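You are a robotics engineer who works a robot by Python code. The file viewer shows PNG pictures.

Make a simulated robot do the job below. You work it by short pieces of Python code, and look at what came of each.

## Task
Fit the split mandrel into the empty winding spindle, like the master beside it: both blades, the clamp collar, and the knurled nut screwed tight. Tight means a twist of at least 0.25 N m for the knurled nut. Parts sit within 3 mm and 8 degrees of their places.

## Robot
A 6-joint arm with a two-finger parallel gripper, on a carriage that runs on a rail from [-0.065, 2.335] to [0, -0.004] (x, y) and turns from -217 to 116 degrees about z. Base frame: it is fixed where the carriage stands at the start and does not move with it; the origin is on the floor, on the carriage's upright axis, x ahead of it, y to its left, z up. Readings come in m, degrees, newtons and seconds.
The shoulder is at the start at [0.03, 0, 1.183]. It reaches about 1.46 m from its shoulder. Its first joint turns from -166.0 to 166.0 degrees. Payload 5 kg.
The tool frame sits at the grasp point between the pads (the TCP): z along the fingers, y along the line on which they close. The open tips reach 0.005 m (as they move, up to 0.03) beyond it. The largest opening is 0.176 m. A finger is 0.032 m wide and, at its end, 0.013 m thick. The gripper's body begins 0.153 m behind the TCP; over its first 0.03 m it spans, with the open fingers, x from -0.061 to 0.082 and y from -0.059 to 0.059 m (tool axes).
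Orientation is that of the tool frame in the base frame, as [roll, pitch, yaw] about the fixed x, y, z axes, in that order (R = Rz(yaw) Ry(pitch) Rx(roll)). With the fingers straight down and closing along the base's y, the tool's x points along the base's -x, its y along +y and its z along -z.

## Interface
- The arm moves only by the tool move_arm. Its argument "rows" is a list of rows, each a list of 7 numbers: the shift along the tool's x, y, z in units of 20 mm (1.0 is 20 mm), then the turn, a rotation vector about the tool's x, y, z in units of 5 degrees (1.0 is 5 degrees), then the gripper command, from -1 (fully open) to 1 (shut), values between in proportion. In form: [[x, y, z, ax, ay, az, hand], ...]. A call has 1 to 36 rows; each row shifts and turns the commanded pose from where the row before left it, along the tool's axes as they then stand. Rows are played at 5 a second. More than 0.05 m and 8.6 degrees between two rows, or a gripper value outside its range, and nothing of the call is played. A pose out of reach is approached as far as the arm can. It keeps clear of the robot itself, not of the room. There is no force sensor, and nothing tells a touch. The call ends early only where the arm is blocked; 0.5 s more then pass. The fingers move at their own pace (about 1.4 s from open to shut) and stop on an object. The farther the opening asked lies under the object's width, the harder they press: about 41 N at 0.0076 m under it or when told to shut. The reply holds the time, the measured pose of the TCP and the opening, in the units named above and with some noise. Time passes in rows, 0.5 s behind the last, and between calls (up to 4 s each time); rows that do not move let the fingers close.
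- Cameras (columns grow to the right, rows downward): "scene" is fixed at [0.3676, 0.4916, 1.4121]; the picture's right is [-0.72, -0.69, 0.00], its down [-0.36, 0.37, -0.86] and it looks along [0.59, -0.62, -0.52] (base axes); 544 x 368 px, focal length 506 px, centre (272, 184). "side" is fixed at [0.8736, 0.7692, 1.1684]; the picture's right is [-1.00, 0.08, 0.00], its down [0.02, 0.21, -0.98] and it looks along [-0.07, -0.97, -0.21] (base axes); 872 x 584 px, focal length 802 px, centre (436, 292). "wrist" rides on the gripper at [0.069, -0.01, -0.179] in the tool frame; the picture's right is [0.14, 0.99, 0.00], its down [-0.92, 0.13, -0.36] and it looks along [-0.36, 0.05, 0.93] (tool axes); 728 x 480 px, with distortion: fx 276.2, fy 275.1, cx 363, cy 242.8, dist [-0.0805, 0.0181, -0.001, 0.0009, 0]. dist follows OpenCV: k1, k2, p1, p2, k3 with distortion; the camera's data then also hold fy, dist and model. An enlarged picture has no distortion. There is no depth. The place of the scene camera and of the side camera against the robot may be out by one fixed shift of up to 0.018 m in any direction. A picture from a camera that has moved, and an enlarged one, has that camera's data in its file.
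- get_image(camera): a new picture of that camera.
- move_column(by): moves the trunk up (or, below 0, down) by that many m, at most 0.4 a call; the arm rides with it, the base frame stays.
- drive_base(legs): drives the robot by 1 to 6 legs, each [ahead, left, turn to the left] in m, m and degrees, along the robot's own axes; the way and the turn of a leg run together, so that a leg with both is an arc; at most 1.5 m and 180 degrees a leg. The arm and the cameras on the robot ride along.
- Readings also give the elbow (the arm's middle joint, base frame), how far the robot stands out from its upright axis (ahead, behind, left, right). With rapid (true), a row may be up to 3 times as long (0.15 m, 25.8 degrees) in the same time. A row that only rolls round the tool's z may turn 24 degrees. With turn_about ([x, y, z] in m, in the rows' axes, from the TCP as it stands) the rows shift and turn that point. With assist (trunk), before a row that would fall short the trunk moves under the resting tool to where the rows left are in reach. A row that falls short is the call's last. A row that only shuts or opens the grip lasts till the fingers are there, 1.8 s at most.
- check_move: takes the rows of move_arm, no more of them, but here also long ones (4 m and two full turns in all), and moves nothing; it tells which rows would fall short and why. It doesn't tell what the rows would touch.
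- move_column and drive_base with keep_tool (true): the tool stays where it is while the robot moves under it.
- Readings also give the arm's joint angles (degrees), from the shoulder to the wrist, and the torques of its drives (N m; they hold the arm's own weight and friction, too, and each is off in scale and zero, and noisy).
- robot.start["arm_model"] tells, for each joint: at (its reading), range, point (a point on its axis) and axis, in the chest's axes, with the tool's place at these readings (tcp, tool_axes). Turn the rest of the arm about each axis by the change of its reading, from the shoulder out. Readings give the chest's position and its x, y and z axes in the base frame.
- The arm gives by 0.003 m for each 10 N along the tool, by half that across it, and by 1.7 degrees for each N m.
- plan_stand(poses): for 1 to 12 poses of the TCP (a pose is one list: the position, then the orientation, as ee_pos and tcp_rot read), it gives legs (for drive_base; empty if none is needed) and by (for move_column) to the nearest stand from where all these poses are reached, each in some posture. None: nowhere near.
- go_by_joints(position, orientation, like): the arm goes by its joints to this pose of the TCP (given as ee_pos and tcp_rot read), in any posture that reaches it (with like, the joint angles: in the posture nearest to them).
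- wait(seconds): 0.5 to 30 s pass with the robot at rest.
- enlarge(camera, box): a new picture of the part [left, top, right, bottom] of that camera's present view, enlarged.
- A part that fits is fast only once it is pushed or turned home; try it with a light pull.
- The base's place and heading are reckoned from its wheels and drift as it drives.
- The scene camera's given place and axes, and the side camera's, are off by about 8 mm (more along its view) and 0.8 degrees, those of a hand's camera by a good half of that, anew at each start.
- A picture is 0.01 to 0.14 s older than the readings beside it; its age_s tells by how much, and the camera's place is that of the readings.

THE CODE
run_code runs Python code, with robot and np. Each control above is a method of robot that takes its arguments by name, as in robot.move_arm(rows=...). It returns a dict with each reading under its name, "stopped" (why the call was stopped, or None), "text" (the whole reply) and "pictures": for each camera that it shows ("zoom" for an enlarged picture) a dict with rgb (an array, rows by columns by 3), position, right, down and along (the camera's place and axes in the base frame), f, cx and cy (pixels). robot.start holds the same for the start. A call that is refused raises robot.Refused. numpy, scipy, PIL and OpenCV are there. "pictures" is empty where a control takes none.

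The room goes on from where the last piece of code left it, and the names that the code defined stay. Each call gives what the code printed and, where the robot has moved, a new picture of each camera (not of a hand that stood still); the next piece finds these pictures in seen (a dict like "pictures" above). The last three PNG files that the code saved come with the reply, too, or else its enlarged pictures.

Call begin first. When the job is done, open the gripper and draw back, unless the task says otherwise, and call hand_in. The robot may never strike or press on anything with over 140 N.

Request:
begin()

```text
The code runs in /workdir/runs/start0.
time_s: 0.0
ee_pos: [0.5887, -0.0536, 1.1637]
tcp_rot: [180.0, 0.0, -179.9]
finger_gap: 0.1763
joint angles: [5.4, 14.0, 0.0, 121.7, 0.0, 44.2, -5.4]
joint torques: [-1.52, -38.56, 5.75, -21.34, -0.16, 0.27, 0.35]
elbow: [0.2325, -0.0205, 1.8036]
trunk travel left (down, up): [-0.15, 0.2]
robot x, y, heading: [-0.0031, 0.0003, 0.0]
stands out: [0.65, 0.247, 2.569, 0.247]
chest position: [-0.0005, -0.0004, 1.1829]
chest axes: [[1.0, 0.0, 0.0], [0.0, 1.0, 0.0], [0.0, 0.0, 1.0]]
at 0 s; pictures: scene, wrist, side
```

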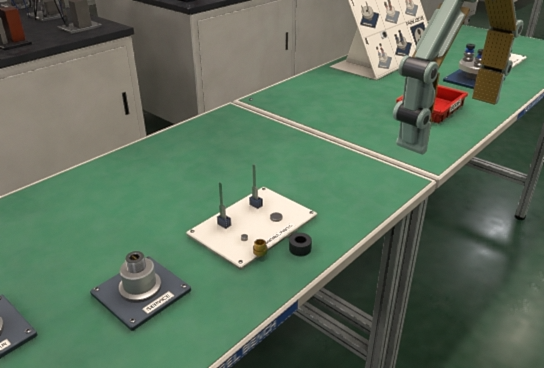

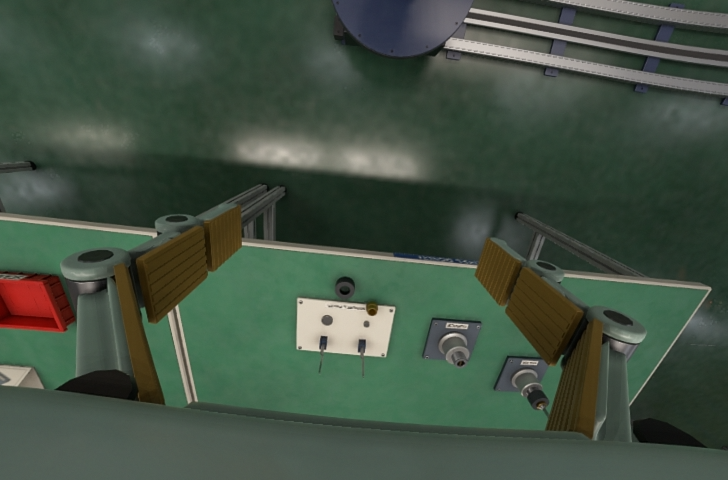

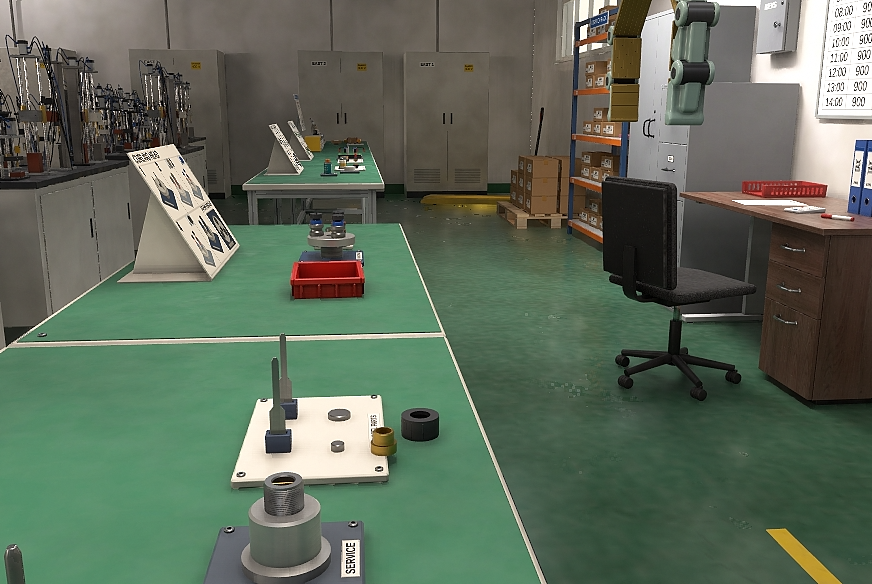

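```python
print(robot.start.keys())
print(robot.start['arm_model'])
print(robot.start['text'])
for k,v in robot.start['pictures'].items():
    print(k,{a:b for a,b in v.items() if a!='rgb'})
r=robot.enlarge(camera='side',box=[220,320,460,490])
print(r['text'])
r=robot.enlarge(camera='side',box=[200,450,400,584])
r=robot.enlarge(camera='scene',box=[180,150,330,280])
```

```text
dict_keys(['stopped', 'text', 'time_s', 'ee_pos', 'tcp_rot', 'finger_gap', 'joint angles', 'joint torques', 'elbow', 'trunk travel left (down, up)', 'robot x, y, heading', 'stands out', 'chest position', 'chest axes', 'pictures', 'arm_model'])
{'at': [5.45, 14.03, 0.0, 121.72, 0.0, 44.25, -5.45], 'range': [[-164.0, 164.0], [-84.0, 118.0], [0.0, 0.0], [2.0, 147.0], [-164.0, 164.0], [-115.0, 115.0], [-172.0, 172.0]], 'point': [[0.03, 0.0, -0.178], [0.03, 0.0, 0.0], [0.077, -0.0045, 0.1891], [0.2303, -0.0191, 0.6193], [0.3669, -0.0321, 0.5429], [0.5891, -0.0533, 0.3137], [0.5891, -0.0533, 0.2437]], 'axis': [[0.0, 0.0, -1.0], [0.0949, 0.9955, 0.0], [0.0, 0.0, 0.0], [0.0949, 0.9955, 0.0], [0.6946, -0.0662, -0.7164], [0.0949, 0.9955, 0.0], [-0.0001, 0.0, -1.0]], 'slides': [False, False, False, False, False, False, False], 'tcp': [0.5891, -0.0533, -0.0193], 'tool_axes': [[-1.0, 0.0, 0.0001], [0.0, 1.0, 0.0], [-0.0001, 0.0, -1.0]]}
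time_s: 0.0
ee_pos: [0.5887, -0.0536, 1.1637]
tcp_rot: [180.0, 0.0, -179.9]
finger_gap: 0.1763
joint angles: [5.4, 14.0, 0.0, 121.7, 0.0, 44.2, -5.4]
joint torques: [-1.52, -38.56, 5.75, -21.34, -0.16, 0.27, 0.35]
elbow: [0.2325, -0.0205, 1.8036]
trunk travel left (down, up): [-0.15, 0.2]
robot x, y, heading: [-0.0031, 0.0003, 0.0]
stands out: [0.65, 0.247, 2.569, 0.247]
chest position: [-0.0005, -0.0004, 1.1829]
chest axes: [[1.0, 0.0, 0.0], [0.0, 1.0, 0.0], [0.0, 0.0, 1.0]]
scene {'position': array([0.3676, 0.4916, 1.4121]), 'right': array([-0.7231, -0.6907,  0.    ]), 'down': array([-0.3579,  0.3747, -0.8553]), 'along': array([ 0.5908, -0.6185, -0.5182]), 'f': 505.5, 'cx': 272.0, 'cy': 184.0, 'age_s': 0.097}
wrist {'position': array([ 0.5211, -0.0633,  1.3422]), 'right': array([-1.386e-01,  9.903e-01, -9.000e-04]), 'down': array([0.9231, 0.1296, 0.362 ]), 'along': array([ 0.3587,  0.0494, -0.9321]), 'f': 276.2, 'cx': 363.0, 'cy': 242.8, 'fy': 275.1, 'dist': array([-0.0805,  0.0181, -0.001 ,  0.0009,  0.    ]), 'model': 'radial', 'age_s': 0.049}
side {'position': array([0.8736, 0.7692, 1.1684]), 'right': array([-0.9971,  0.0757,  0.    ]), 'down': array([ 0.0163,  0.2142, -0.9767]), 'along': array([-0.0739, -0.9739, -0.2148]), 'f': 802.3, 'cx': 436.0, 'cy': 292.0, 'age_s': 0.107}
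3.44 times; it has an f, cx and cy of its own
at 0 s; pictures: 002_zoom.png, 003_zoom.png, 004_zoom.png
```

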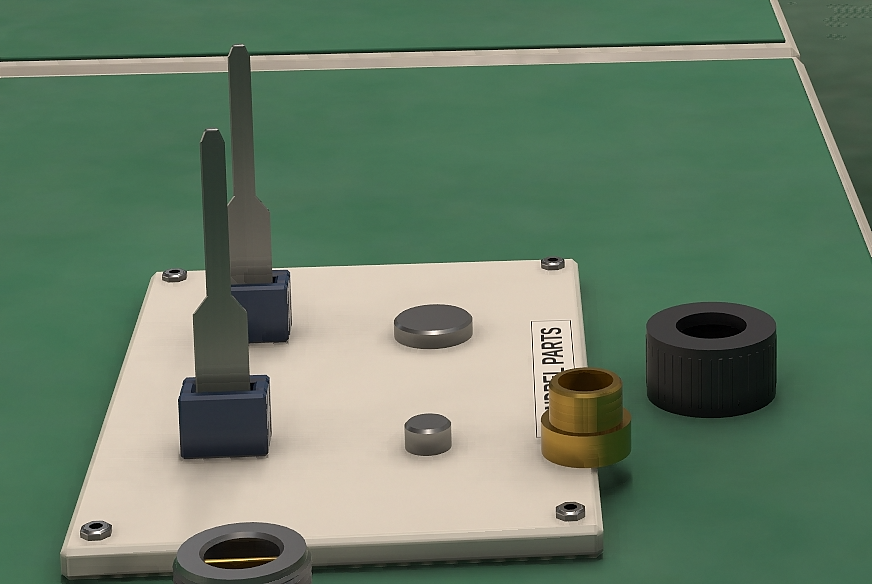

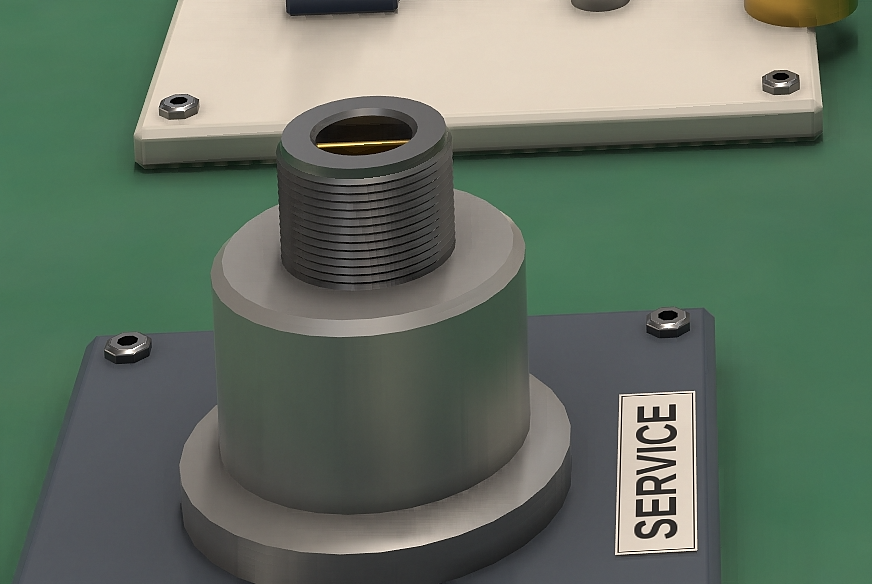

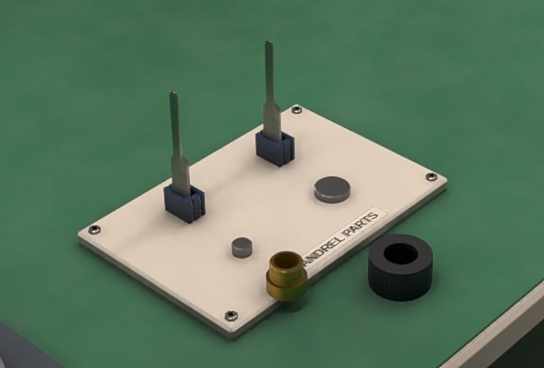

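```python
r=robot.enlarge(camera='wrist',box=[280,265,420,385])
print(r['text'], {a:b for a,b in r['pictures']['zoom'].items() if a!='rgb'})
r=robot.enlarge(camera='wrist',box=[410,305,580,425])
r=robot.enlarge(camera='scene',box=[70,230,210,340])
```

```text
3.83 times; it has an f, cx and cy of its own {'position': array([ 0.5211, -0.0633,  1.3422]), 'right': array([-1.386e-01,  9.903e-01, -9.000e-04]), 'down': array([0.9231, 0.1296, 0.362 ]), 'along': array([ 0.3587,  0.0494, -0.9321]), 'f': 1058.7, 'cx': 416.0, 'cy': -85.6, 'age_s': 0.049}
at 0 s; pictures: 005_zoom.png, 006_zoom.png, 007_zoom.png
```

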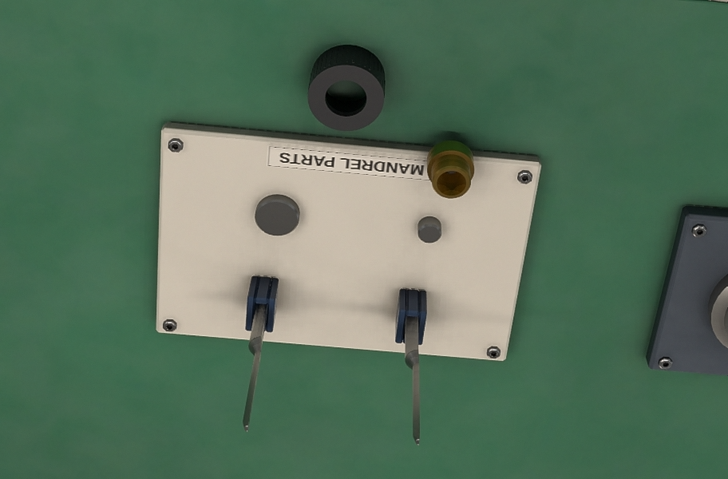

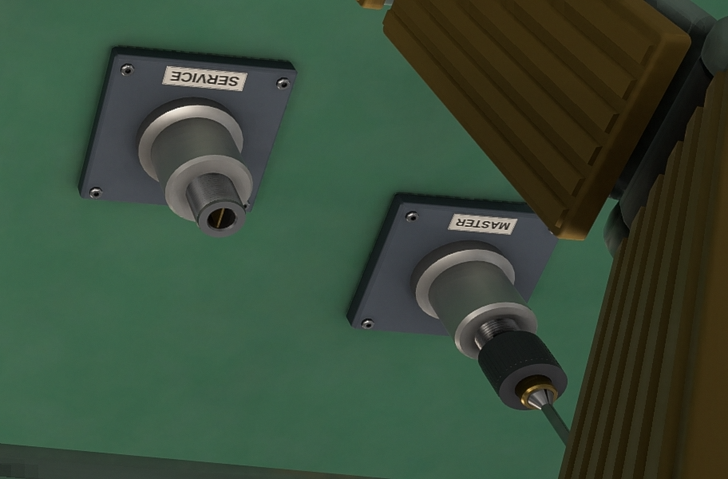

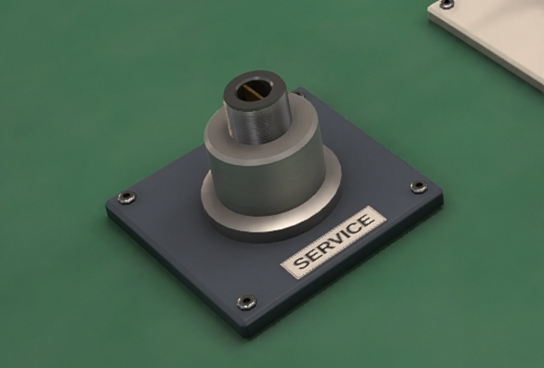

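```python
import cv2
from scipy.spatial.transform import Rotation as Rot
from PIL import Image
np.set_printoptions(precision=4,suppress=True,linewidth=150)
def ray(p,u,v):
    if 'dist' in p and p.get('dist') is not None:
        K=np.array([[p['f'],0,p['cx']],[0,p['fy'],p['cy']],[0,0,1]])
        x,y=cv2.undistortPoints(np.array([[[u,v]]],float),K,np.array(p['dist']))[0,0]
    else:
        x=(u-p['cx'])/p['f'];y=(v-p['cy'])/p.get('fy',p['f'])
    d=x*np.array(p['right'])+y*np.array(p['down'])+np.array(p['along'])
    return np.array(p['position']),d/np.linalg.norm(d)
def proj(p,X):
    d=np.array(X)-p['position']
    c=np.array([d@p['right'],d@p['down'],d@p['along']])
    x,y=c[0]/c[2],c[1]/c[2]
    if 'dist' in p:
        k1,k2,p1,p2,k3=p['dist'];r2=x*x+y*y;s=1+k1*r2+k2*r2*r2
        x,y=x*s+2*p1*x*y+p2*(r2+2*x*x),y*s+p1*(r2+2*y*y)+2*p2*x*y
    return np.array([p['cx']+p['f']*x,p['cy']+p.get('fy',p['f'])*y])
def tri(rays):
    A=np.zeros((3,3));b=np.zeros(3)
    for o,d in rays:
        M=np.eye(3)-np.outer(d,d);A+=M;b+=M@o
    X=np.linalg.solve(A,b)
    return X,[float(np.linalg.norm(np.cross(X-o,d))) for o,d in rays]
def onz(p,u,v,z):
    o,d=ray(p,u,v);return o+d*(z-o[2])/d[2]
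P=robot.start['pictures']
pts={'spindle':[(134,256),(460,361),(283,480)],
'nut':[(300,238),(344.5,288),(420,414)],
'collar':[(260,241),(372,310),(384,430)],
'bladeA':[(254,165),(319,373),(283,334)],
'bladeB':[(220,183),(363,376),(275,357)],
'bigpeg':[(276,215),(327,320),(339,413)],
'smallpeg':[(244,236),(366,324),(337,443)]}
for k,v in pts.items():
    print(k,tri([ray(P[c],*uv) for c,uv in zip(['scene','wrist','side'],v)]))
print(seen.keys() if 'seen' in globals() else None)
```

```text
spindle (array([0.9422, 0.2005, 0.902 ]), [0.009809094857149722, 0.010487092252861756, 0.004606738242551423])
nut (array([ 0.8255, -0.0632,  0.8516]), [0.011170894355800836, 0.0104415698243227, 0.0045331670446920325])
collar (array([ 0.8653, -0.0003,  0.8594]), [0.010514531028088024, 0.009932574310241983, 0.004519836731857417])
bladeA (array([ 0.9745, -0.0926,  0.936 ]), [0.007504603490079032, 0.006645742703381401, 0.003030907058916662])
bladeB (array([ 0.9718, -0.0041,  0.9357]), [0.007357276182943211, 0.007877872150434432, 0.0034088240065164995])
bigpeg (array([ 0.9155, -0.0931,  0.8439]), [0.010680929762234483, 0.00916813666033247, 0.004516691201719901])
smallpeg (array([ 0.9135, -0.0058,  0.8438]), [0.009159716323218433, 0.008739640456525649, 0.003992797290312699])
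dict_keys(['scene', 'wrist', 'side'])
at 0 s; pictures: none, as the robot has not moved
```

```python
def RR(rpy): return Rot.from_euler('xyz',rpy,degrees=True).as_matrix()
def Rz(a): return Rot.from_euler('z',a,degrees=True).as_matrix()
def Ry(a): return Rot.from_euler('y',a,degrees=True).as_matrix()
def Rx(a): return Rot.from_euler('x',a,degrees=True).as_matrix()
R0=np.array([[-1,0,0],[0,1,0],[0,0,-1.]])
S={'p':np.array(robot.start['ee_pos']),'R':RR(robot.start['tcp_rot']),'g':-1.0,'last':robot.start}
def meas(r=None):
    r=r or S['last']; return np.array(r['ee_pos']),RR(r['tcp_rot'])
def brief(r):
    p,R=meas(r)
    e=Rot.from_matrix(R@S['R'].T).as_rotvec(degrees=True)
    print('t',r['time_s'],'pos',p,'rot',r['tcp_rot'],'gap',r['finger_gap'],'| err mm',np.round((p-S['p'])*1000,1),'deg',np.round(e,2),'stopped',r['stopped'])
def mkrows(p0,Ra,p1,R1,g,step=0.03,astep=6,n=None):
    rv=Rot.from_matrix(Ra.T@R1).as_rotvec(degrees=True)
    if n is None: n=int(max(1,np.ceil(np.linalg.norm(p1-p0)/step-1e-9),np.ceil(np.linalg.norm(rv)/astep-1e-9)))
    rows=[];R=Ra.copy();dR=Rot.from_rotvec(rv/n,degrees=True).as_matrix()
    for i in range(n):
        d=R.T@((p1-p0)/n)
        rows.append([*(d/0.02),*(rv/n/5),g]);R=R@dR
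    return [[float(x) for x in r] for r in rows]
def play(rows,quiet=False):
    for i in range(0,len(rows),36):
        ch=rows[i:i+36]
        r=robot.move_arm(rows=ch)
        for row in ch:
            S['p']=S['p']+S['R']@(np.array(row[:3])*0.02)
            S['R']=S['R']@Rot.from_rotvec(np.array(row[3:6])*5,degrees=True).as_matrix()
            S['g']=row[6]
        S['last']=r
        if r['stopped']:
            print('STOPPED',r['text']);S['p'],S['R']=meas(r);raise RuntimeError('stopped')
    if not quiet: brief(r)
    return r
def goto(p=None,R=None,g=None,step=0.03,astep=6,n=None,hold=0,quiet=False):
    p=S['p'] if p is None else np.array(p,float);R=S['R'] if R is None else R;g=S['g'] if g is None else g
    rows=mkrows(S['p'],S['R'],p,R,g,step,astep,n)+[[0,0,0,0,0,0,float(g)]]*hold
    return play(rows,quiet)
r=goto([0.90,0.24,1.10],R0,hold=2)
print(r['text'])
```

```text
t 3.7 pos [0.9007 0.2404 1.0995] rot [-179.9, -0.2, 179.9] gap 0.1763 | err mm [ 0.7  0.4 -0.5] deg [-0.1  0.2 -0.1] stopped None
time_s: 3.7
ee_pos: [0.9007, 0.2404, 1.0995]
tcp_rot: [-179.9, -0.2, 179.9]
finger_gap: 0.1763
joint angles: [-15.4, 42.9, 0.0, 77.0, -0.1, 60.3, 15.5]
joint torques: [-0.91, -73.88, 5.53, -26.11, -0.03, 0.4, 0.27]
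elbow: [0.4882, 0.1257, 1.6253]
joints allow a turn about the tool's z of: [150.0, -180.0]
trunk travel left (down, up): [-0.15, 0.2]
robot x, y, heading: [-0.0031, 0.0003, 0.0]
stands out: [0.966, 0.247, 2.569, 0.247]
chest position: [-0.0004, -0.0004, 1.1829]
chest axes: [[1.0, -0.0001, -0.0001], [0.0001, 1.0, 0.0], [0.0001, 0.0, 1.0]]
at 4 s; pictures: scene, wrist, side
```

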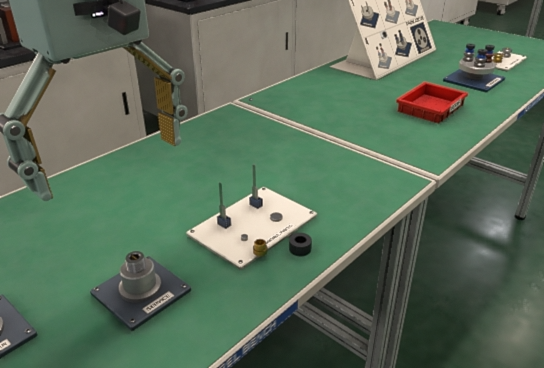

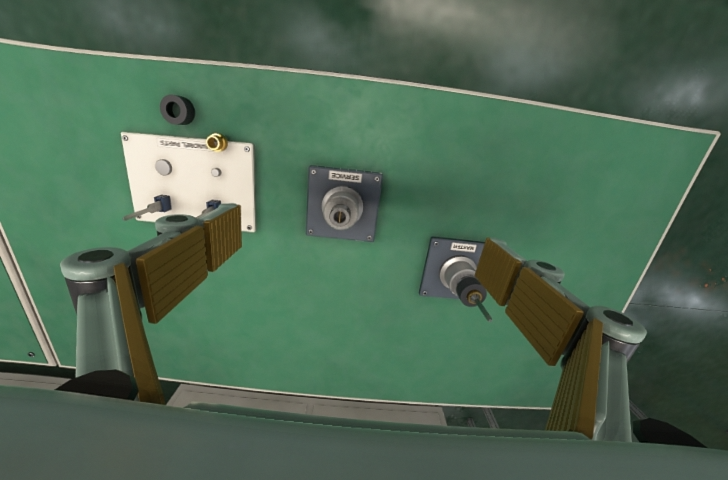

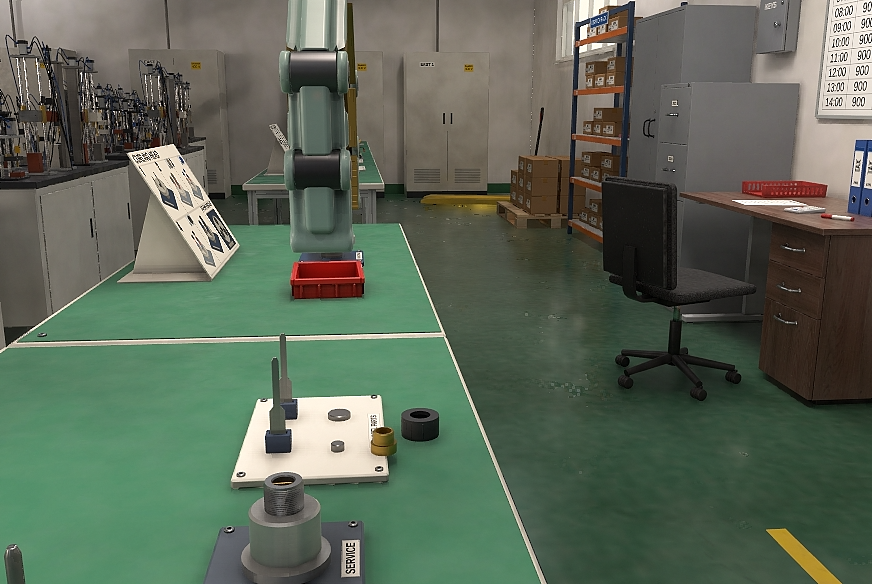

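```python
DB={}
def zoom(name,cam,box):
    r=robot.enlarge(camera=cam,box=[int(x) for x in box]);p=r['pictures']['zoom'];p['cam']=cam
    p['pose']=meas(r) if 'ee_pos' in r else meas(); p['cmd']=(S['p'].copy(),S['R'].copy())
    DB[name]=p;return p
def zat(name,cam,X,w=122):
    q=robot.get_image(camera=cam)['pictures'][cam]
    u,v=proj(q,X);H,W=q['rgb'].shape[:2];h=w*H/W
    l=int(np.clip(u-w/2,0,W-w));t=int(np.clip(v-h/2,0,H-h))
    return zoom(name,cam,[l,t,l+w,t+h])
r=robot.enlarge(camera='wrist',box=[283,162,405,243]);print(r.keys(),r['text'])
zoom('a_sp','wrist',[283,162,405,243])
zoom('a_ms','wrist',[405,235,535,325])
zoom('a_pl','wrist',[100,90,300,240]);
```

```text
dict_keys(['stopped', 'text', '5.81 times; it has an f, cx and cy of its own', 'pictures']) 5.81 times; it has an f, cx and cy of its own
at 4 s; pictures: 011_zoom.png, 012_zoom.png, 013_zoom.png
```

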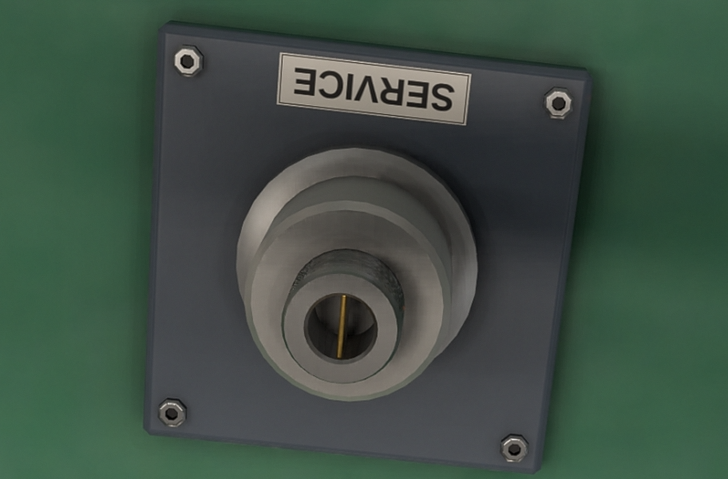

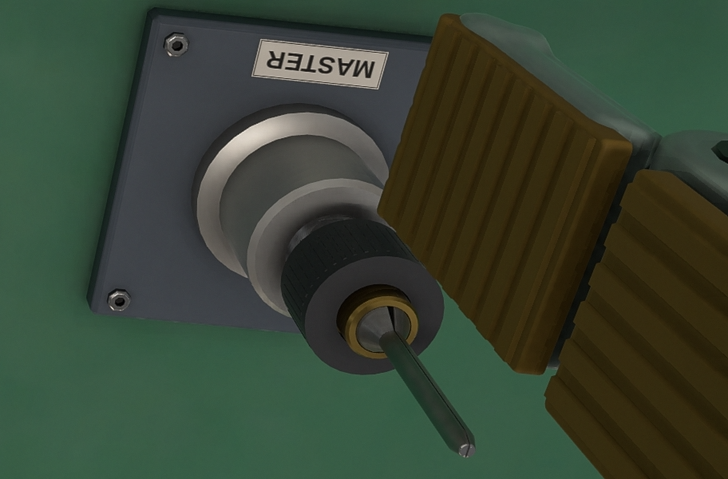

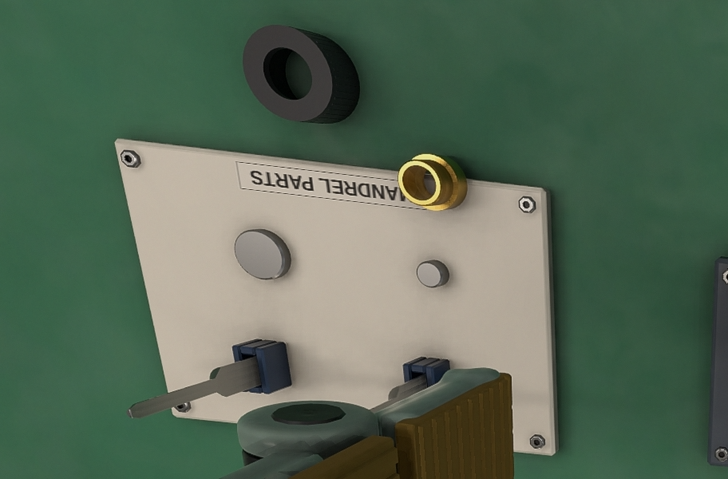

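```python
print(tri([ray(DB['a_ms'],466,450),ray(P['side'],13,546)]))
r=goto([0.88,0.40,1.08],R0,hold=2)
q=robot.get_image(camera='wrist')['pictures']['wrist']
zat('b_ms','wrist',[0.97,0.39,0.91],w=160)
zat('b_sp','wrist',[0.94,0.2,0.87],w=140);
```

```text
(array([1.0358, 0.4305, 0.9799]), [0.0016521822383593963, 0.001652182238359638])
t 5.4 pos [0.8832 0.3987 1.0807] rot [-179.6, 0.1, 179.9] gap 0.1763 | err mm [ 3.2 -1.3  0.7] deg [-0.4 -0.1 -0.1] stopped None
at 5 s; pictures: scene, wrist, side, 017_zoom.png, 019_zoom.png
```

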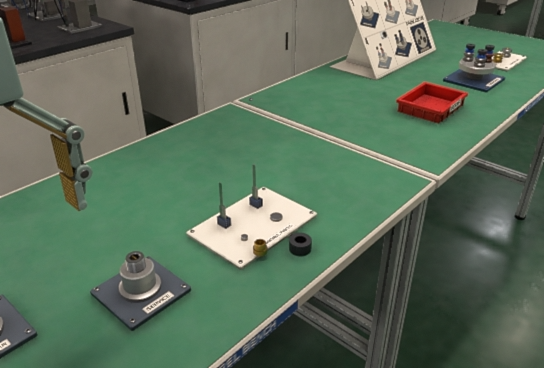

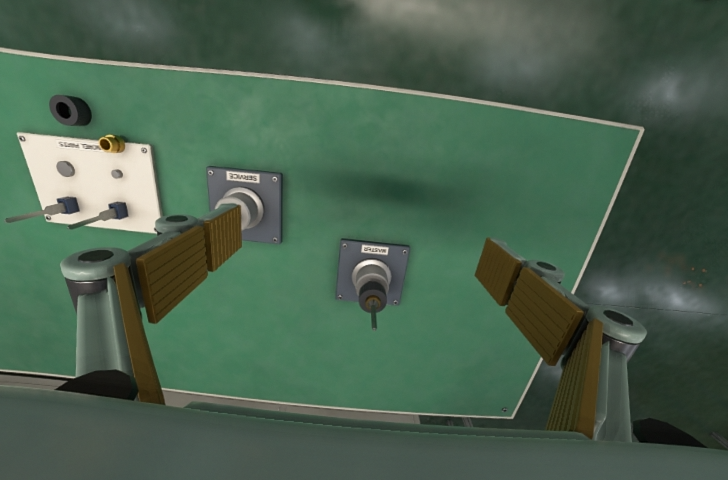

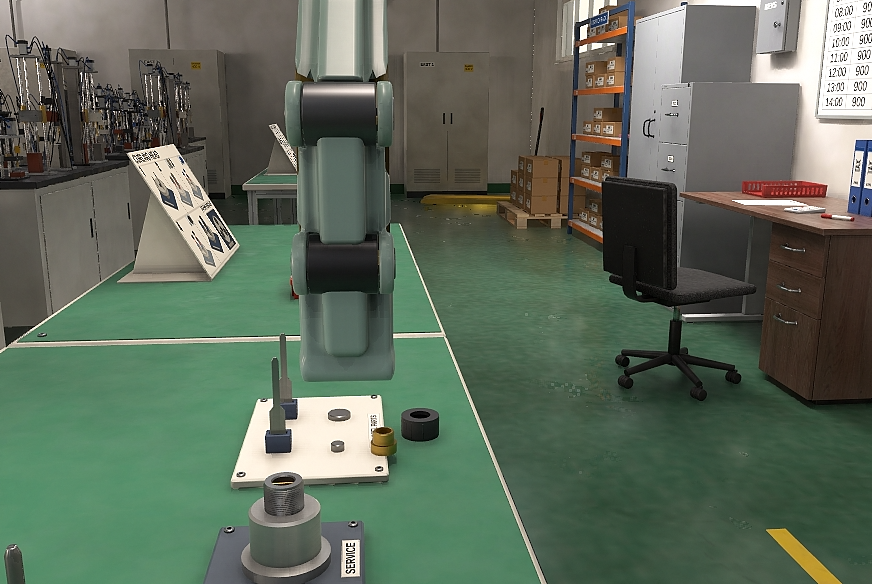

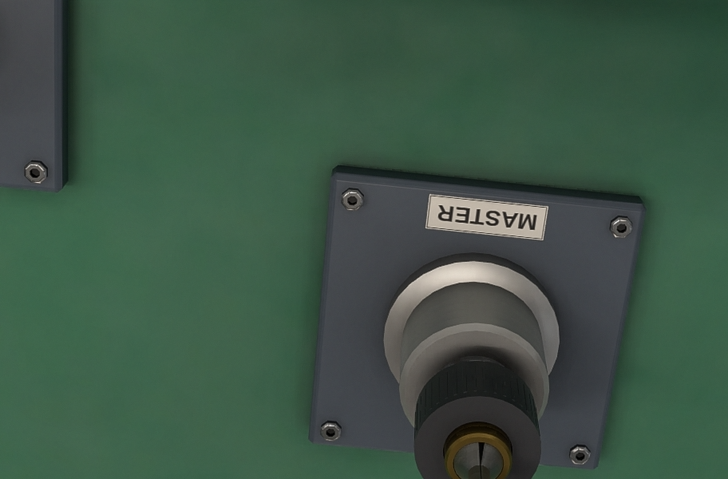

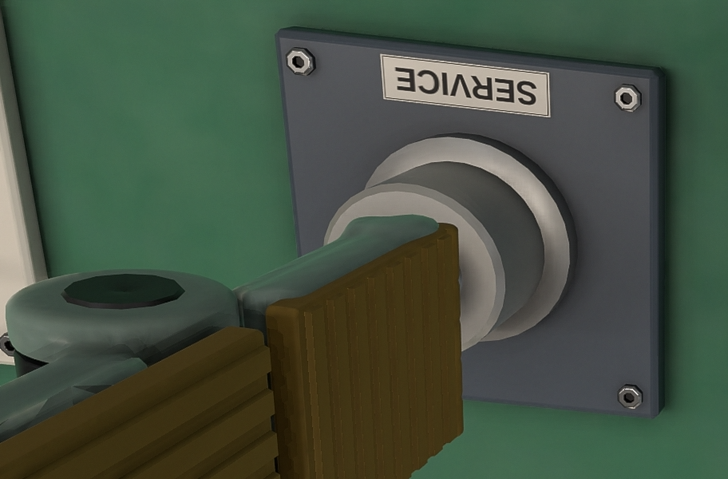

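```python
zoom('b_ms2','wrist',[305,238,441,335])
r=robot.get_image(camera='wrist');print(r['text'],r.keys())
for i in range(6):
    r=robot.wait(seconds=0.5);brief(r)
    q=robot.get_image(camera='wrist')['pictures']['wrist'];print(q['position'],q['along'],q['right'])
```

```text
taken dict_keys(['stopped', 'text', 'taken', 'pictures'])
t 5.9 pos [0.883  0.3985 1.0807] rot [179.9, -0.1, 180.0] gap 0.1763 | err mm [ 3.  -1.5  0.7] deg [ 0.1  0.1 -0. ] stopped None
[0.8139 0.3882 1.2598] [ 0.3582  0.0498 -0.9323] [-0.1396  0.9902 -0.0008]
t 6.4 pos [0.883  0.3985 1.0807] rot [179.9, -0.1, 180.0] gap 0.1763 | err mm [ 3.  -1.5  0.7] deg [ 0.1  0.1 -0. ] stopped None
[0.8139 0.3881 1.2598] [ 0.3583  0.0501 -0.9323] [-0.1395  0.9902 -0.0004]
t 6.9 pos [0.883  0.3986 1.0808] rot [179.9, -0.1, 180.0] gap 0.1763 | err mm [ 3.  -1.4  0.8] deg [ 0.1  0.1 -0. ] stopped None
[0.8139 0.3882 1.2599] [ 0.3584  0.0502 -0.9322] [-0.1395  0.9902 -0.0004]
t 7.5 pos [0.883  0.3986 1.0807] rot [179.9, -0.1, 180.0] gap 0.1763 | err mm [ 3.  -1.4  0.7] deg [ 0.1  0.1 -0. ] stopped None
[0.8139 0.3882 1.2598] [ 0.3583  0.0501 -0.9323] [-0.1395  0.9902 -0.0005]
t 8.0 pos [0.883  0.3986 1.0808] rot [179.9, -0.1, 180.0] gap 0.1763 | err mm [ 3.  -1.4  0.8] deg [ 0.1  0.1 -0. ] stopped None
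[0.8139 0.3882 1.2598] [ 0.3583  0.0501 -0.9323] [-0.1395  0.9902 -0.0004]
t 8.5 pos [0.883  0.3986 1.0808] rot [179.9, -0.1, 180.0] gap 0.1763 | err mm [ 3.  -1.4  0.8] deg [ 0.1  0.1 -0. ] stopped None
[0.8139 0.3882 1.2598] [ 0.3584  0.0501 -0.9323] [-0.1395  0.9902 -0.0004]
at 8 s; pictures: scene, wrist, side, 021_zoom.png
```

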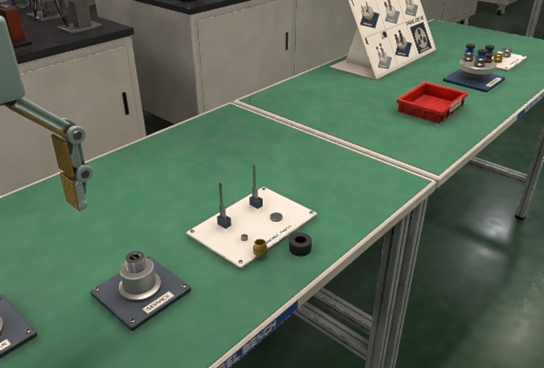

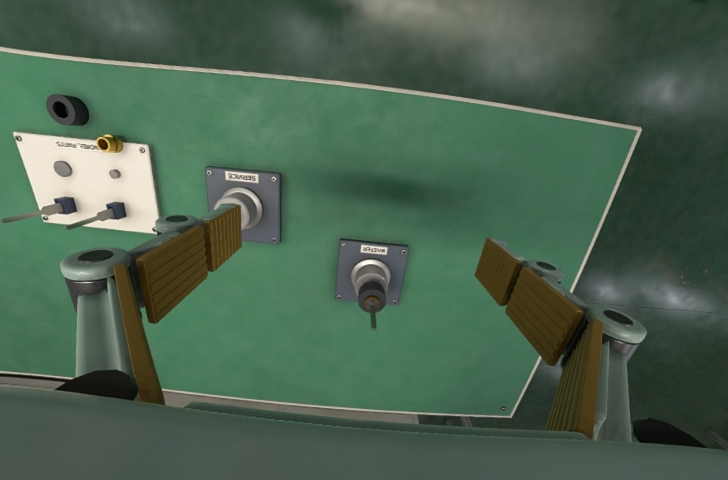

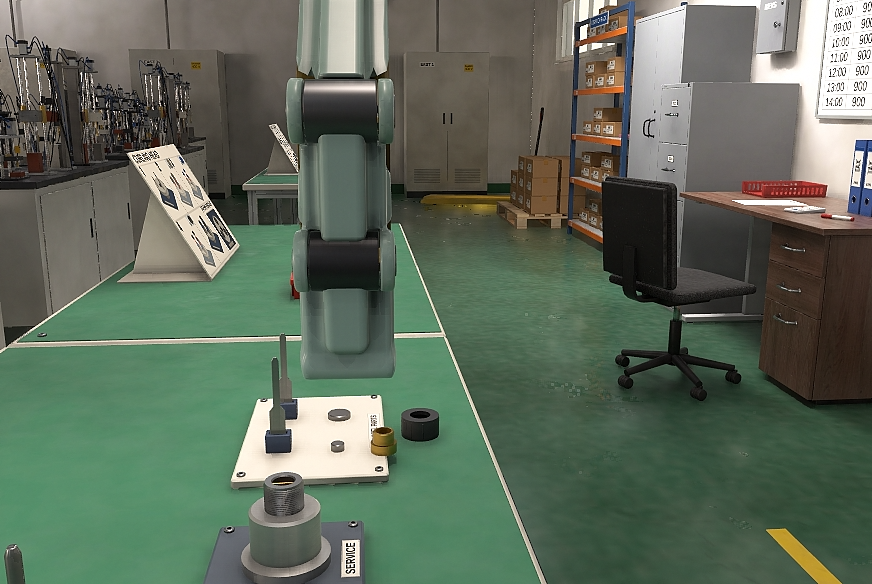

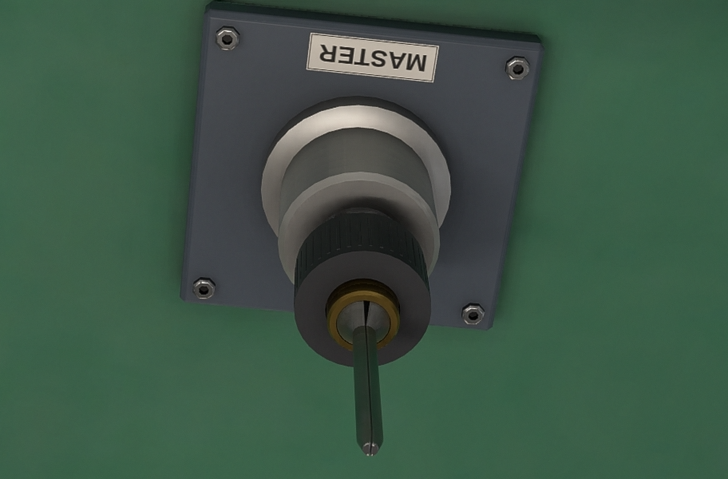

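```python
print(tri([ray(DB['a_sp'],188,62),ray(DB['b_sp'],299,62)]))
print(tri([ray(DB['a_sp'],558,102),ray(DB['b_sp'],627,98)]))
print(tri([ray(DB['a_sp'],514,448),ray(DB['b_sp'],630,397)]))
print(tri([ray(DB['a_ms'],176,45),ray(DB['b_ms2'],227,39)]))
print(tri([ray(DB['a_ms'],119,300),ray(DB['b_ms2'],204,289)]))
print(tri([ray(DB['a_ms'],466,450),ray(DB['b_ms2'],370,449)]))
```

```text
(array([0.8951, 0.1588, 0.8307]), [0.0007186118166155336, 0.0007186118166154751])
(array([0.8922, 0.2605, 0.829 ]), [0.001018412865887107, 0.0010184128658870823])
(array([0.9944, 0.2635, 0.8284]), [0.0009404590117717515, 0.0009404590117719152])
(array([0.9891, 0.3814, 0.8284]), [0.0010805595954262279, 0.0010805595954259957])
(array([1.0906, 0.3843, 0.8283]), [0.0011196230731466807, 0.0011196230731471521])
(array([1.0388, 0.4341, 0.9743]), [0.001053308897134171, 0.0010533088971344088])
at 8 s; pictures: none, as the robot has not moved
```

```python
zs=0.829
SC={}
for n,(u,v) in zip(['s1','s2','s3','s4'],[(188,62),(558,102),(172,413),(514,448)]): SC[n]=onz(DB['a_sp'],u,v,zs)
for n,(u,v) in zip(['m1','m2','m3','m4'],[(227,39),(517,68),(204,289),(473,314)]): SC[n]=onz(DB['b_ms2'],u,v,zs)
for n,(u,v) in zip(['p1','p2','p3','p4'],[(130,159),(526,204),(183,406),(537,441)]): SC[n]=onz(DB['a_pl'],u,v,zs-0.002)
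print(SC)
def camR(p): 
    M=np.array([p['right'],p['down'],p['along']]).T
    U,_,Vt=np.linalg.svd(M);return U@Vt
VIEWS=[]
def collect(cam='wrist',w=122):
    q=robot.get_image(camera=cam)['pictures'][cam];H,W=q['rgb'].shape[:2]
    out={}
    for n,X in SC.items():
        if (X-q['position'])@q['along']<0.1: continue
        d=(X-q['position']);d/=np.linalg.norm(d)
        if d@q['along']<0.6: continue
        u,v=proj(q,X)
        if not(20<u<W-20 and 20<v<H-20): continue
        h=w*H/W;l=int(np.clip(u-w/2,0,W-w));t=int(np.clip(v-h/2,0,H-h))
        z=robot.enlarge(camera=cam,box=[l,t,l+w,int(t+h)])['pictures']['zoom']
        out[n]=z
    VIEWS.append({'cam':cam,'pose':meas(),'z':out,'full':q})
tour=[([0.90,0.24,1.06],0,0,0),([0.98,0.05,1.05],0,0,0),([0.93,0.05,1.08],45,0,0),([0.93,0.15,1.08],90,0,0),([0.93,0.15,1.06],-45,0,0),([0.93,0.10,1.08],-90,0,0),([0.88,0.15,1.06],0,-25,0),([0.98,0.20,1.08],0,20,0)]
for p,yaw,pit,rol in tour:
    goto(p,Rz(yaw)@Ry(pit)@Rx(rol)@R0,hold=3,quiet=True)
    S['last']=robot.wait(seconds=1.0);brief(S['last'])
    collect()
print([len(v['z']) for v in VIEWS])
Image.fromarray(np.zeros((4,4,3),np.uint8)).save('x.png')
```

```text
{'s1': array([0.8946, 0.1585, 0.829 ]), 's2': array([0.8911, 0.2603, 0.829 ]), 's3': array([0.9965, 0.1614, 0.829 ]), 's4': array([0.9932, 0.2633, 0.829 ]), 'm1': array([0.99  , 0.3816, 0.829 ]), 'm2': array([0.9868, 0.4833, 0.829 ]), 'm3': array([1.0915, 0.3845, 0.829 ]), 'm4': array([1.0883, 0.4861, 0.829 ]), 'p1': array([ 0.8785, -0.1547,  0.827 ]), 'p2': array([0.8722, 0.0486, 0.827 ]), 'p3': array([ 1.0113, -0.1493,  0.827 ]), 'p4': array([1.0041, 0.0531, 0.827 ])}
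t 11.3 pos [0.9023 0.2387 1.0596] rot [179.9, -0.1, 180.0] gap 0.1763 | err mm [ 2.3 -1.3 -0.4] deg [ 0.1  0.1 -0. ] stopped None
t 14.4 pos [0.9821 0.0497 1.0511] rot [179.9, -0.1, 180.0] gap 0.1763 | err mm [ 2.1 -0.3  1.1] deg [ 0.1  0.1 -0. ] stopped None
t 17.7 pos [0.9304 0.0504 1.0816] rot [-179.8, 0.2, -135.0] gap 0.1763 | err mm [0.4 0.4 1.6] deg [ 0.   -0.28 -0.  ] stopped None
t 21.0 pos [0.9312 0.1492 1.0797] rot [-179.7, -0.1, -90.1] gap 0.1763 | err mm [ 1.2 -0.8 -0.3] deg [-0.1 -0.3 -0.1] stopped None
t 27.3 pos [0.9301 0.1508 1.0612] rot [-179.9, 0.1, 134.8] gap 0.1763 | err mm [0.1 0.8 1.2] deg [-0.14  0.   -0.2 ] stopped None
t 30.6 pos [0.9327 0.1003 1.0824] rot [-180.0, -0.2, 89.9] gap 0.1763 | err mm [2.7 0.3 2.4] deg [ 0.2 -0.  -0.1] stopped None
t 35.5 pos [0.8816 0.1505 1.0592] rot [179.9, 25.2, 179.8] gap 0.1763 | err mm [ 1.6  0.5 -0.8] deg [ 0.09 -0.2  -0.16] stopped None
t 39.0 pos [0.9799 0.202  1.0804] rot [-179.6, -19.8, 179.9] gap 0.1763 | err mm [-0.1  2.   0.4] deg [-0.38 -0.2   0.04] stopped None
[12, 12, 12, 10, 12, 8, 12, 12]
at 39 s; pictures: scene, wrist, side
```

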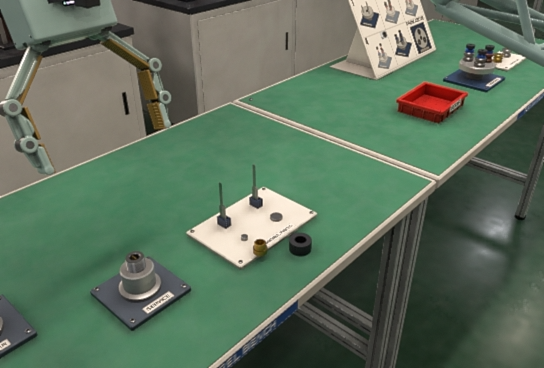

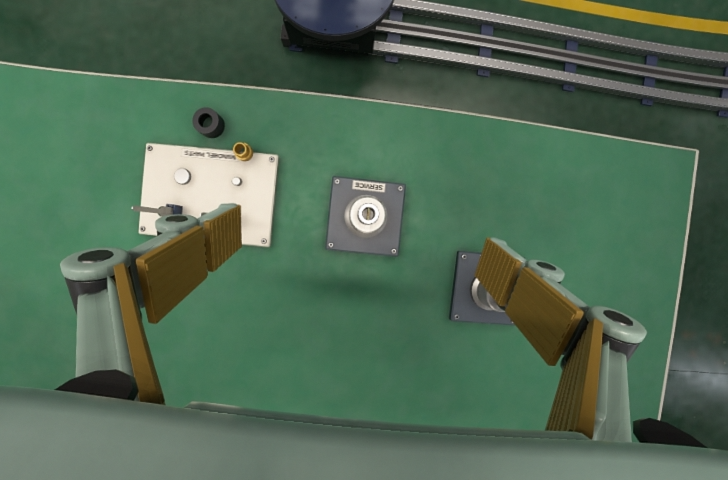

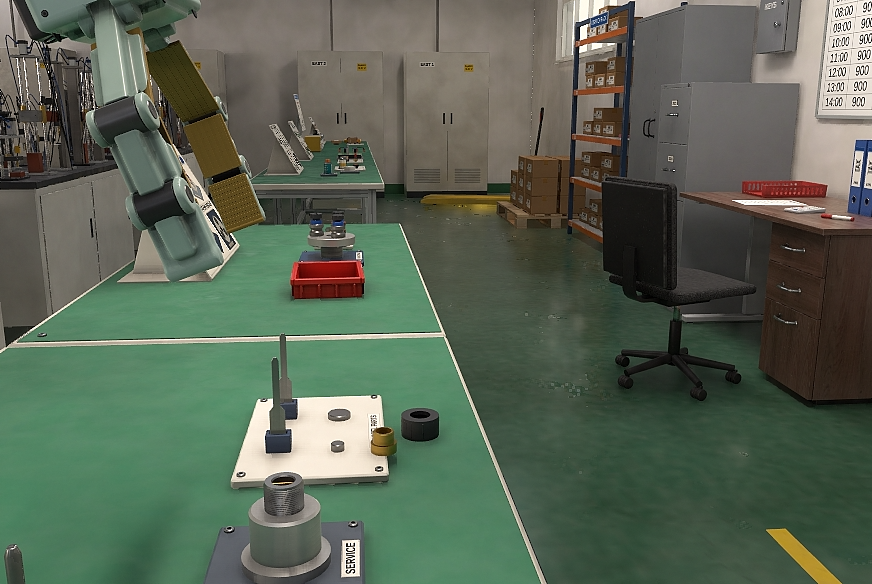

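```python
from scipy import ndimage as ndi
def detect(z,X,rad=40):
    u,v=proj(z,X);g=z['rgb'].astype(float).mean(2)
    dist=np.linalg.norm(X-z['position']);s=z['f']*0.0016/((X-z['position'])@z['along'])
    H,W=g.shape
    if not(rad<u<W-rad and rad<v<H-rad): return None
    lg=np.log(g+8)
    L=ndi.gaussian_laplace(lg,s*0.7)*(s*0.7)**2
    sub=L[int(v-rad):int(v+rad),int(u-rad):int(u+rad)]
    j,i=np.unravel_index(sub.argmax(),sub.shape);uu,vv=i+int(u-rad),j+int(v-rad)
    # centroid of dark blob
    k=int(s*2.2)+2
    if uu-k<0 or vv-k<0: return None
    pa=ndi.gaussian_filter(g,0.7)[vv-k:vv+k+1,uu-k:uu+k+1]
    lo=pa[k-1:k+2,k-1:k+2].mean();hi=np.percentile(pa,60)
    lab,_=ndi.label(pa<lo+0.35*(hi-lo));m=lab==lab[k,k]
    if lab[k,k]==0: return None
    c=ndi.center_of_mass(m)
    return np.array([uu-k+c[1],vv-k+c[0]]),sub.max(),m.sum()/(np.pi*s*s)
tiles=[];OBS=[]
for vi,V in enumerate(VIEWS):
    row=[]
    for n in SC:
        t=np.zeros((100,100,3),np.uint8)
        if n in V['z']:
            z=V['z'][n];d=detect(z,SC[n])
            if d is not None:
                (u,v),sc,ar=d
                im=z['rgb'].copy();cv2.circle(im,(int(round(u)),int(round(v))),1,(255,0,0),-1)
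                im=cv2.copyMakeBorder(im,50,50,50,50,cv2.BORDER_CONSTANT)
                t=im[int(v):int(v)+100,int(u):int(u)+100].copy()
                cv2.putText(t,'%d%s %.2f %.1f'%(vi,n,sc,ar),(1,10),0,0.35,(255,255,0))
                OBS.append((vi,n,u,v,sc,ar))
        row.append(t)
    tiles.append(np.hstack(row))
Image.fromarray(np.vstack(tiles)).save('sheet.png')
```

```text
at 39 s; pictures: sheet.png
```

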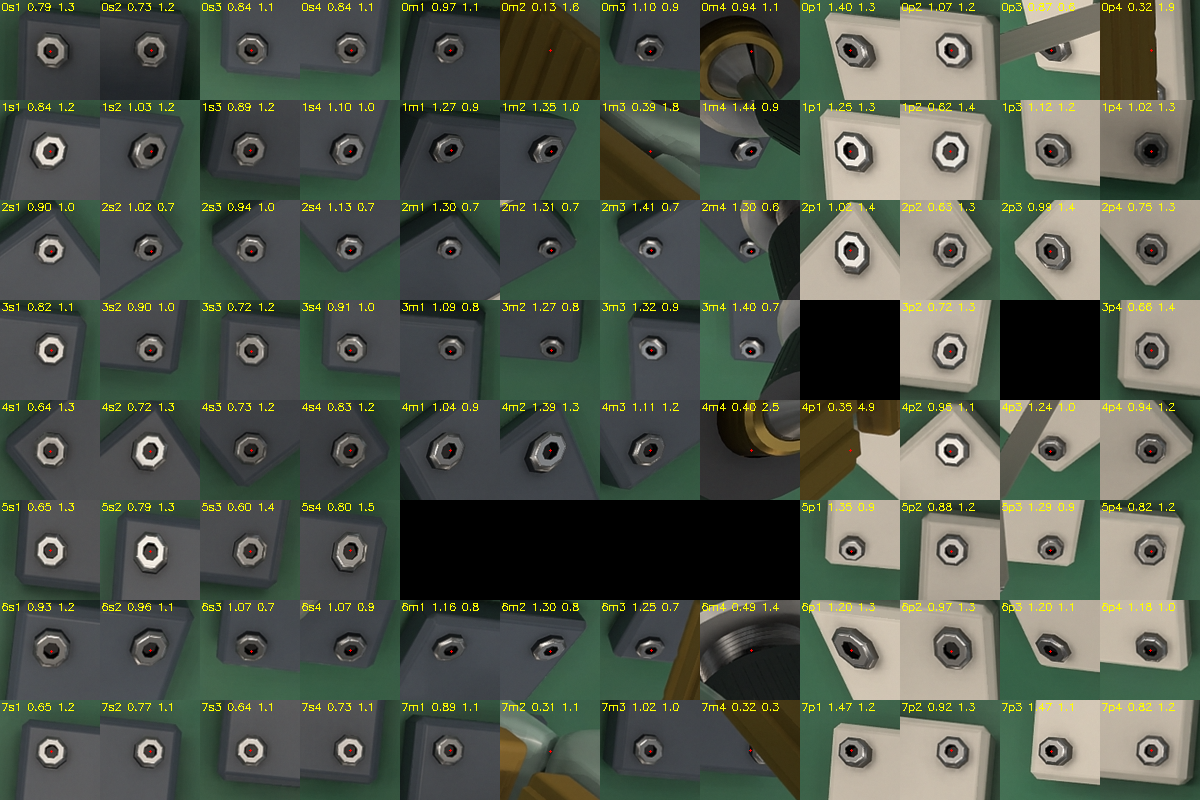

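```python
from scipy.optimize import least_squares
bad={(0,'m4'),(0,'p3')}
ob=[o for o in OBS if o[4]>0.55 and (o[0],o[1]) not in bad]
names=list(SC)
def corr(p,d):
    Rc=camR(p);q=dict(p);q['position']=p['position']+Rc@d[:3]
    Rn=Rc@Rot.from_rotvec(d[3:6]).as_matrix()
    q['right'],q['down'],q['along']=Rn.T
    if len(d)>6: q['f']=p['f']*(1+d[6]); 
    if len(d)>6 and 'fy' in p: q['fy']=p['fy']*(1+d[6])
    return q
def res(x,nf):
    d=x[:nf];Xs=x[nf:].reshape(-1,3);r=[]
    for vi,n,u,v,_,_ in ob:
        q=corr(VIEWS[vi]['z'][n],d);r+=list(proj(q,Xs[names.index(n)])-[u,v])
    return np.array(r)
for nf in (7,6):
    x0=np.r_[np.zeros(nf),np.array([SC[n] for n in names]).ravel()]
    s=least_squares(res,x0,args=(nf,),loss='soft_l1',x_scale=0.001)
    print(nf,'d',s.x[:3]*1000,np.degrees(s.x[3:6]),s.x[6:nf],'rms',np.sqrt((s.fun**2).mean()))
    print(s.x[nf:].reshape(-1,3))
    rr=s.fun.reshape(-1,2)
    for vi in range(len(VIEWS)): print(vi,np.round(rr[[o[0]==vi for o in ob]].mean(0),2),np.round(rr[[o[0]==vi for o in ob]].std(0),2))
DW=s.x[:6].copy();SC2=dict(zip(names,s.x[6:].reshape(-1,3)))
```

```text
7 d [-0.0794 -3.8359 -0.5353] [-0.587   0.1587 -0.1009] [-0.0015] rms 2.3006707444674124
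[[ 0.895   0.1591  0.8331]
 [ 0.892   0.2608  0.8333]
 [ 0.9966  0.1622  0.8339]
 [ 0.9935  0.2638  0.8336]
 [ 0.9881  0.3811  0.8336]
 [ 0.9841  0.4793  0.8365]
 [ 1.09    0.3846  0.8328]
 [ 1.0842  0.4793  0.84  ]
 [ 0.8793 -0.1506  0.8311]
 [ 0.8733  0.0507  0.8312]
 [ 1.011  -0.1465  0.8316]
 [ 1.0049  0.0548  0.8314]]
0 [ 0.64 -0.27] [2.13 0.68]
1 [-0.38 -3.84] [0.43 0.7 ]
2 [ 0.29 -0.46] [0.36 0.72]
3 [-1.53  0.7 ] [0.85 0.65]
4 [1.17 0.04] [1.35 0.54]
5 [0.17 1.89] [0.44 0.86]
6 [4.12 0.79] [2.55 1.69]
7 [-4.48  0.09] [1.02 0.32]
6 d [-0.1035 -4.0315 -1.1243] [-0.6112  0.1627 -0.1008] [] rms 2.296878076543795
[[ 0.895   0.1591  0.8331]
 [ 0.892   0.2608  0.8332]
 [ 0.9966  0.1622  0.8339]
 [ 0.9935  0.2638  0.8336]
 [ 0.9881  0.3812  0.8335]
 [ 0.9841  0.4793  0.8365]
 [ 1.0899  0.3846  0.8328]
 [ 1.0841  0.4791  0.8401]
 [ 0.8793 -0.1507  0.831 ]
 [ 0.8733  0.0507  0.8311]
 [ 1.011  -0.1464  0.8317]
 [ 1.0049  0.0548  0.8315]]
0 [ 0.66 -0.27] [2.13 0.68]
1 [-0.38 -3.79] [0.44 0.65]
2 [ 0.3  -0.46] [0.35 0.71]
3 [-1.6  0.7] [0.85 0.66]
4 [1.16 0.07] [1.35 0.52]
5 [0.15 1.84] [0.45 0.85]
6 [4.17 0.76] [2.51 1.66]
7 [-4.53  0.08] [0.95 0.32]
at 39 s; pictures: none, as the robot has not moved
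```

```python
nv=len(VIEWS)
def res2(x):
    d=x[:6];Xs=x[6:42].reshape(-1,3);dv=x[42:].reshape(-1,6);r=[]
    for vi,n,u,v,_,_ in ob:
        q=corr(VIEWS[vi]['z'][n],d+dv[vi]);r+=list((proj(q,Xs[names.index(n)])-[u,v])/0.5)
    r+=list((dv[:,:3]/0.0006).ravel())+list((dv[:,3:]/np.radians(0.1)).ravel())
    r+=list((Xs[:8,2]-Xs[:8,2].mean())/0.0001)+list((Xs[8:,2]-Xs[8:,2].mean())/0.0001)
    return np.array(r)
x0=np.r_[DW,np.array([SC2[n] for n in names]).ravel(),np.zeros(6*nv)]
s=least_squares(res2,x0,loss='soft_l1',x_scale=0.001)
print('d',s.x[:3]*1000,np.degrees(s.x[3:6]),'rms px',np.sqrt((s.fun[:2*len(ob)]**2).mean())*0.5)
print(s.x[6:42].reshape(-1,3));dv=s.x[42:].reshape(-1,6);print(np.c_[dv[:,:3]*1000,np.degrees(dv[:,3:])])
DW=s.x[:6].copy();SC=dict(zip(names,s.x[6:42].reshape(-1,3)))
for a,b in [('s1','s2'),('s1','s3'),('s3','s4'),('s2','s4'),('m1','m2'),('m1','m3'),('p1','p2'),('p1','p3')]:
    d=SC[b]-SC[a];print(a,b,np.linalg.norm(d),np.degrees(np.arctan2(d[1],d[0])))
FX={}
tiles=[]
for cam,w in (('side',146),('scene',91)):
    q=robot.get_image(camera=cam)['pictures'][cam];H,W=q['rgb'].shape[:2];row=[]
    for n,X in SC.items():
        u,v=proj(q,X);t=np.zeros((200,200,3),np.uint8)
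        if 5<u<W-5 and 5<v<H-5:
            h=w*H/W;l=int(np.clip(u-w/2,0,W-w));tt=int(np.clip(v-h/2,0,H-h))
            z=robot.enlarge(camera=cam,box=[l,tt,l+w,int(tt+h)])['pictures']['zoom'];FX[cam,n]=z
            u,v=proj(z,X);im=cv2.copyMakeBorder(z['rgb'],100,100,100,100,cv2.BORDER_CONSTANT)
            t=im[int(v):int(v)+200,int(u):int(u)+200].copy();cv2.putText(t,n,(1,12),0,0.5,(255,255,0));cv2.circle(t,(100,100),2,(255,0,0),-1)
            tiles.append(t)
while len(tiles)%6: tiles.append(np.zeros((200,200,3),np.uint8))
Image.fromarray(np.vstack([np.hstack(tiles[i:i+6]) for i in range(0,len(tiles),6)])).save('sheet.png')
```

```text
d [-0.9444 -2.4393 -2.7142] [-0.4726  0.2241  0.1322] rms px 0.18847466063532214
[[ 0.895   0.1595  0.834 ]
 [ 0.8923  0.2615  0.834 ]
 [ 0.997   0.1622  0.834 ]
 [ 0.9943  0.2642  0.834 ]
 [ 0.9891  0.3821  0.834 ]
 [ 0.9864  0.4838  0.834 ]
 [ 1.0911  0.3847  0.834 ]
 [ 1.0883  0.4865  0.834 ]
 [ 0.8783 -0.151   0.8319]
 [ 0.8729  0.0509  0.8319]
 [ 1.0103 -0.1475  0.8319]
 [ 1.0049  0.0544  0.8319]]
[[ 0.4145  0.0921  0.8421 -0.0023  0.0132  0.0004]
 [ 0.2795 -1.0439  0.3784  0.0526 -0.0742 -0.0225]
 [ 0.2188 -0.0165 -0.2847  0.0353  0.0095  0.0085]
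 [-0.2552 -0.0058 -0.4472 -0.0665 -0.0469 -0.0313]
 [-0.0957  0.0033 -0.7277 -0.002   0.0576 -0.0175]
 [-0.141   0.6042 -0.7718 -0.0026  0.0088  0.0046]
 [-0.0382 -0.1224  0.8494 -0.0363  0.0972  0.0793]
 [-0.339   0.1465  0.2799  0.0168 -0.0559 -0.0065]]
s1 s2 0.10200947211018634 91.52555819964695
s1 s3 0.10196483373540796 1.5454737456186682
s3 s4 0.10196928436351156 91.51735124447089
s2 s4 0.10197942784150152 1.5228961531843201
m1 m2 0.10175182898913748 91.57315147950086
m1 m3 0.10195276186350877 1.4687653441457793
p1 p2 0.2019772603946211 91.52644156154676
p1 p3 0.1319957659035775 1.5275574785868993
at 39 s; pictures: sheet.png
```

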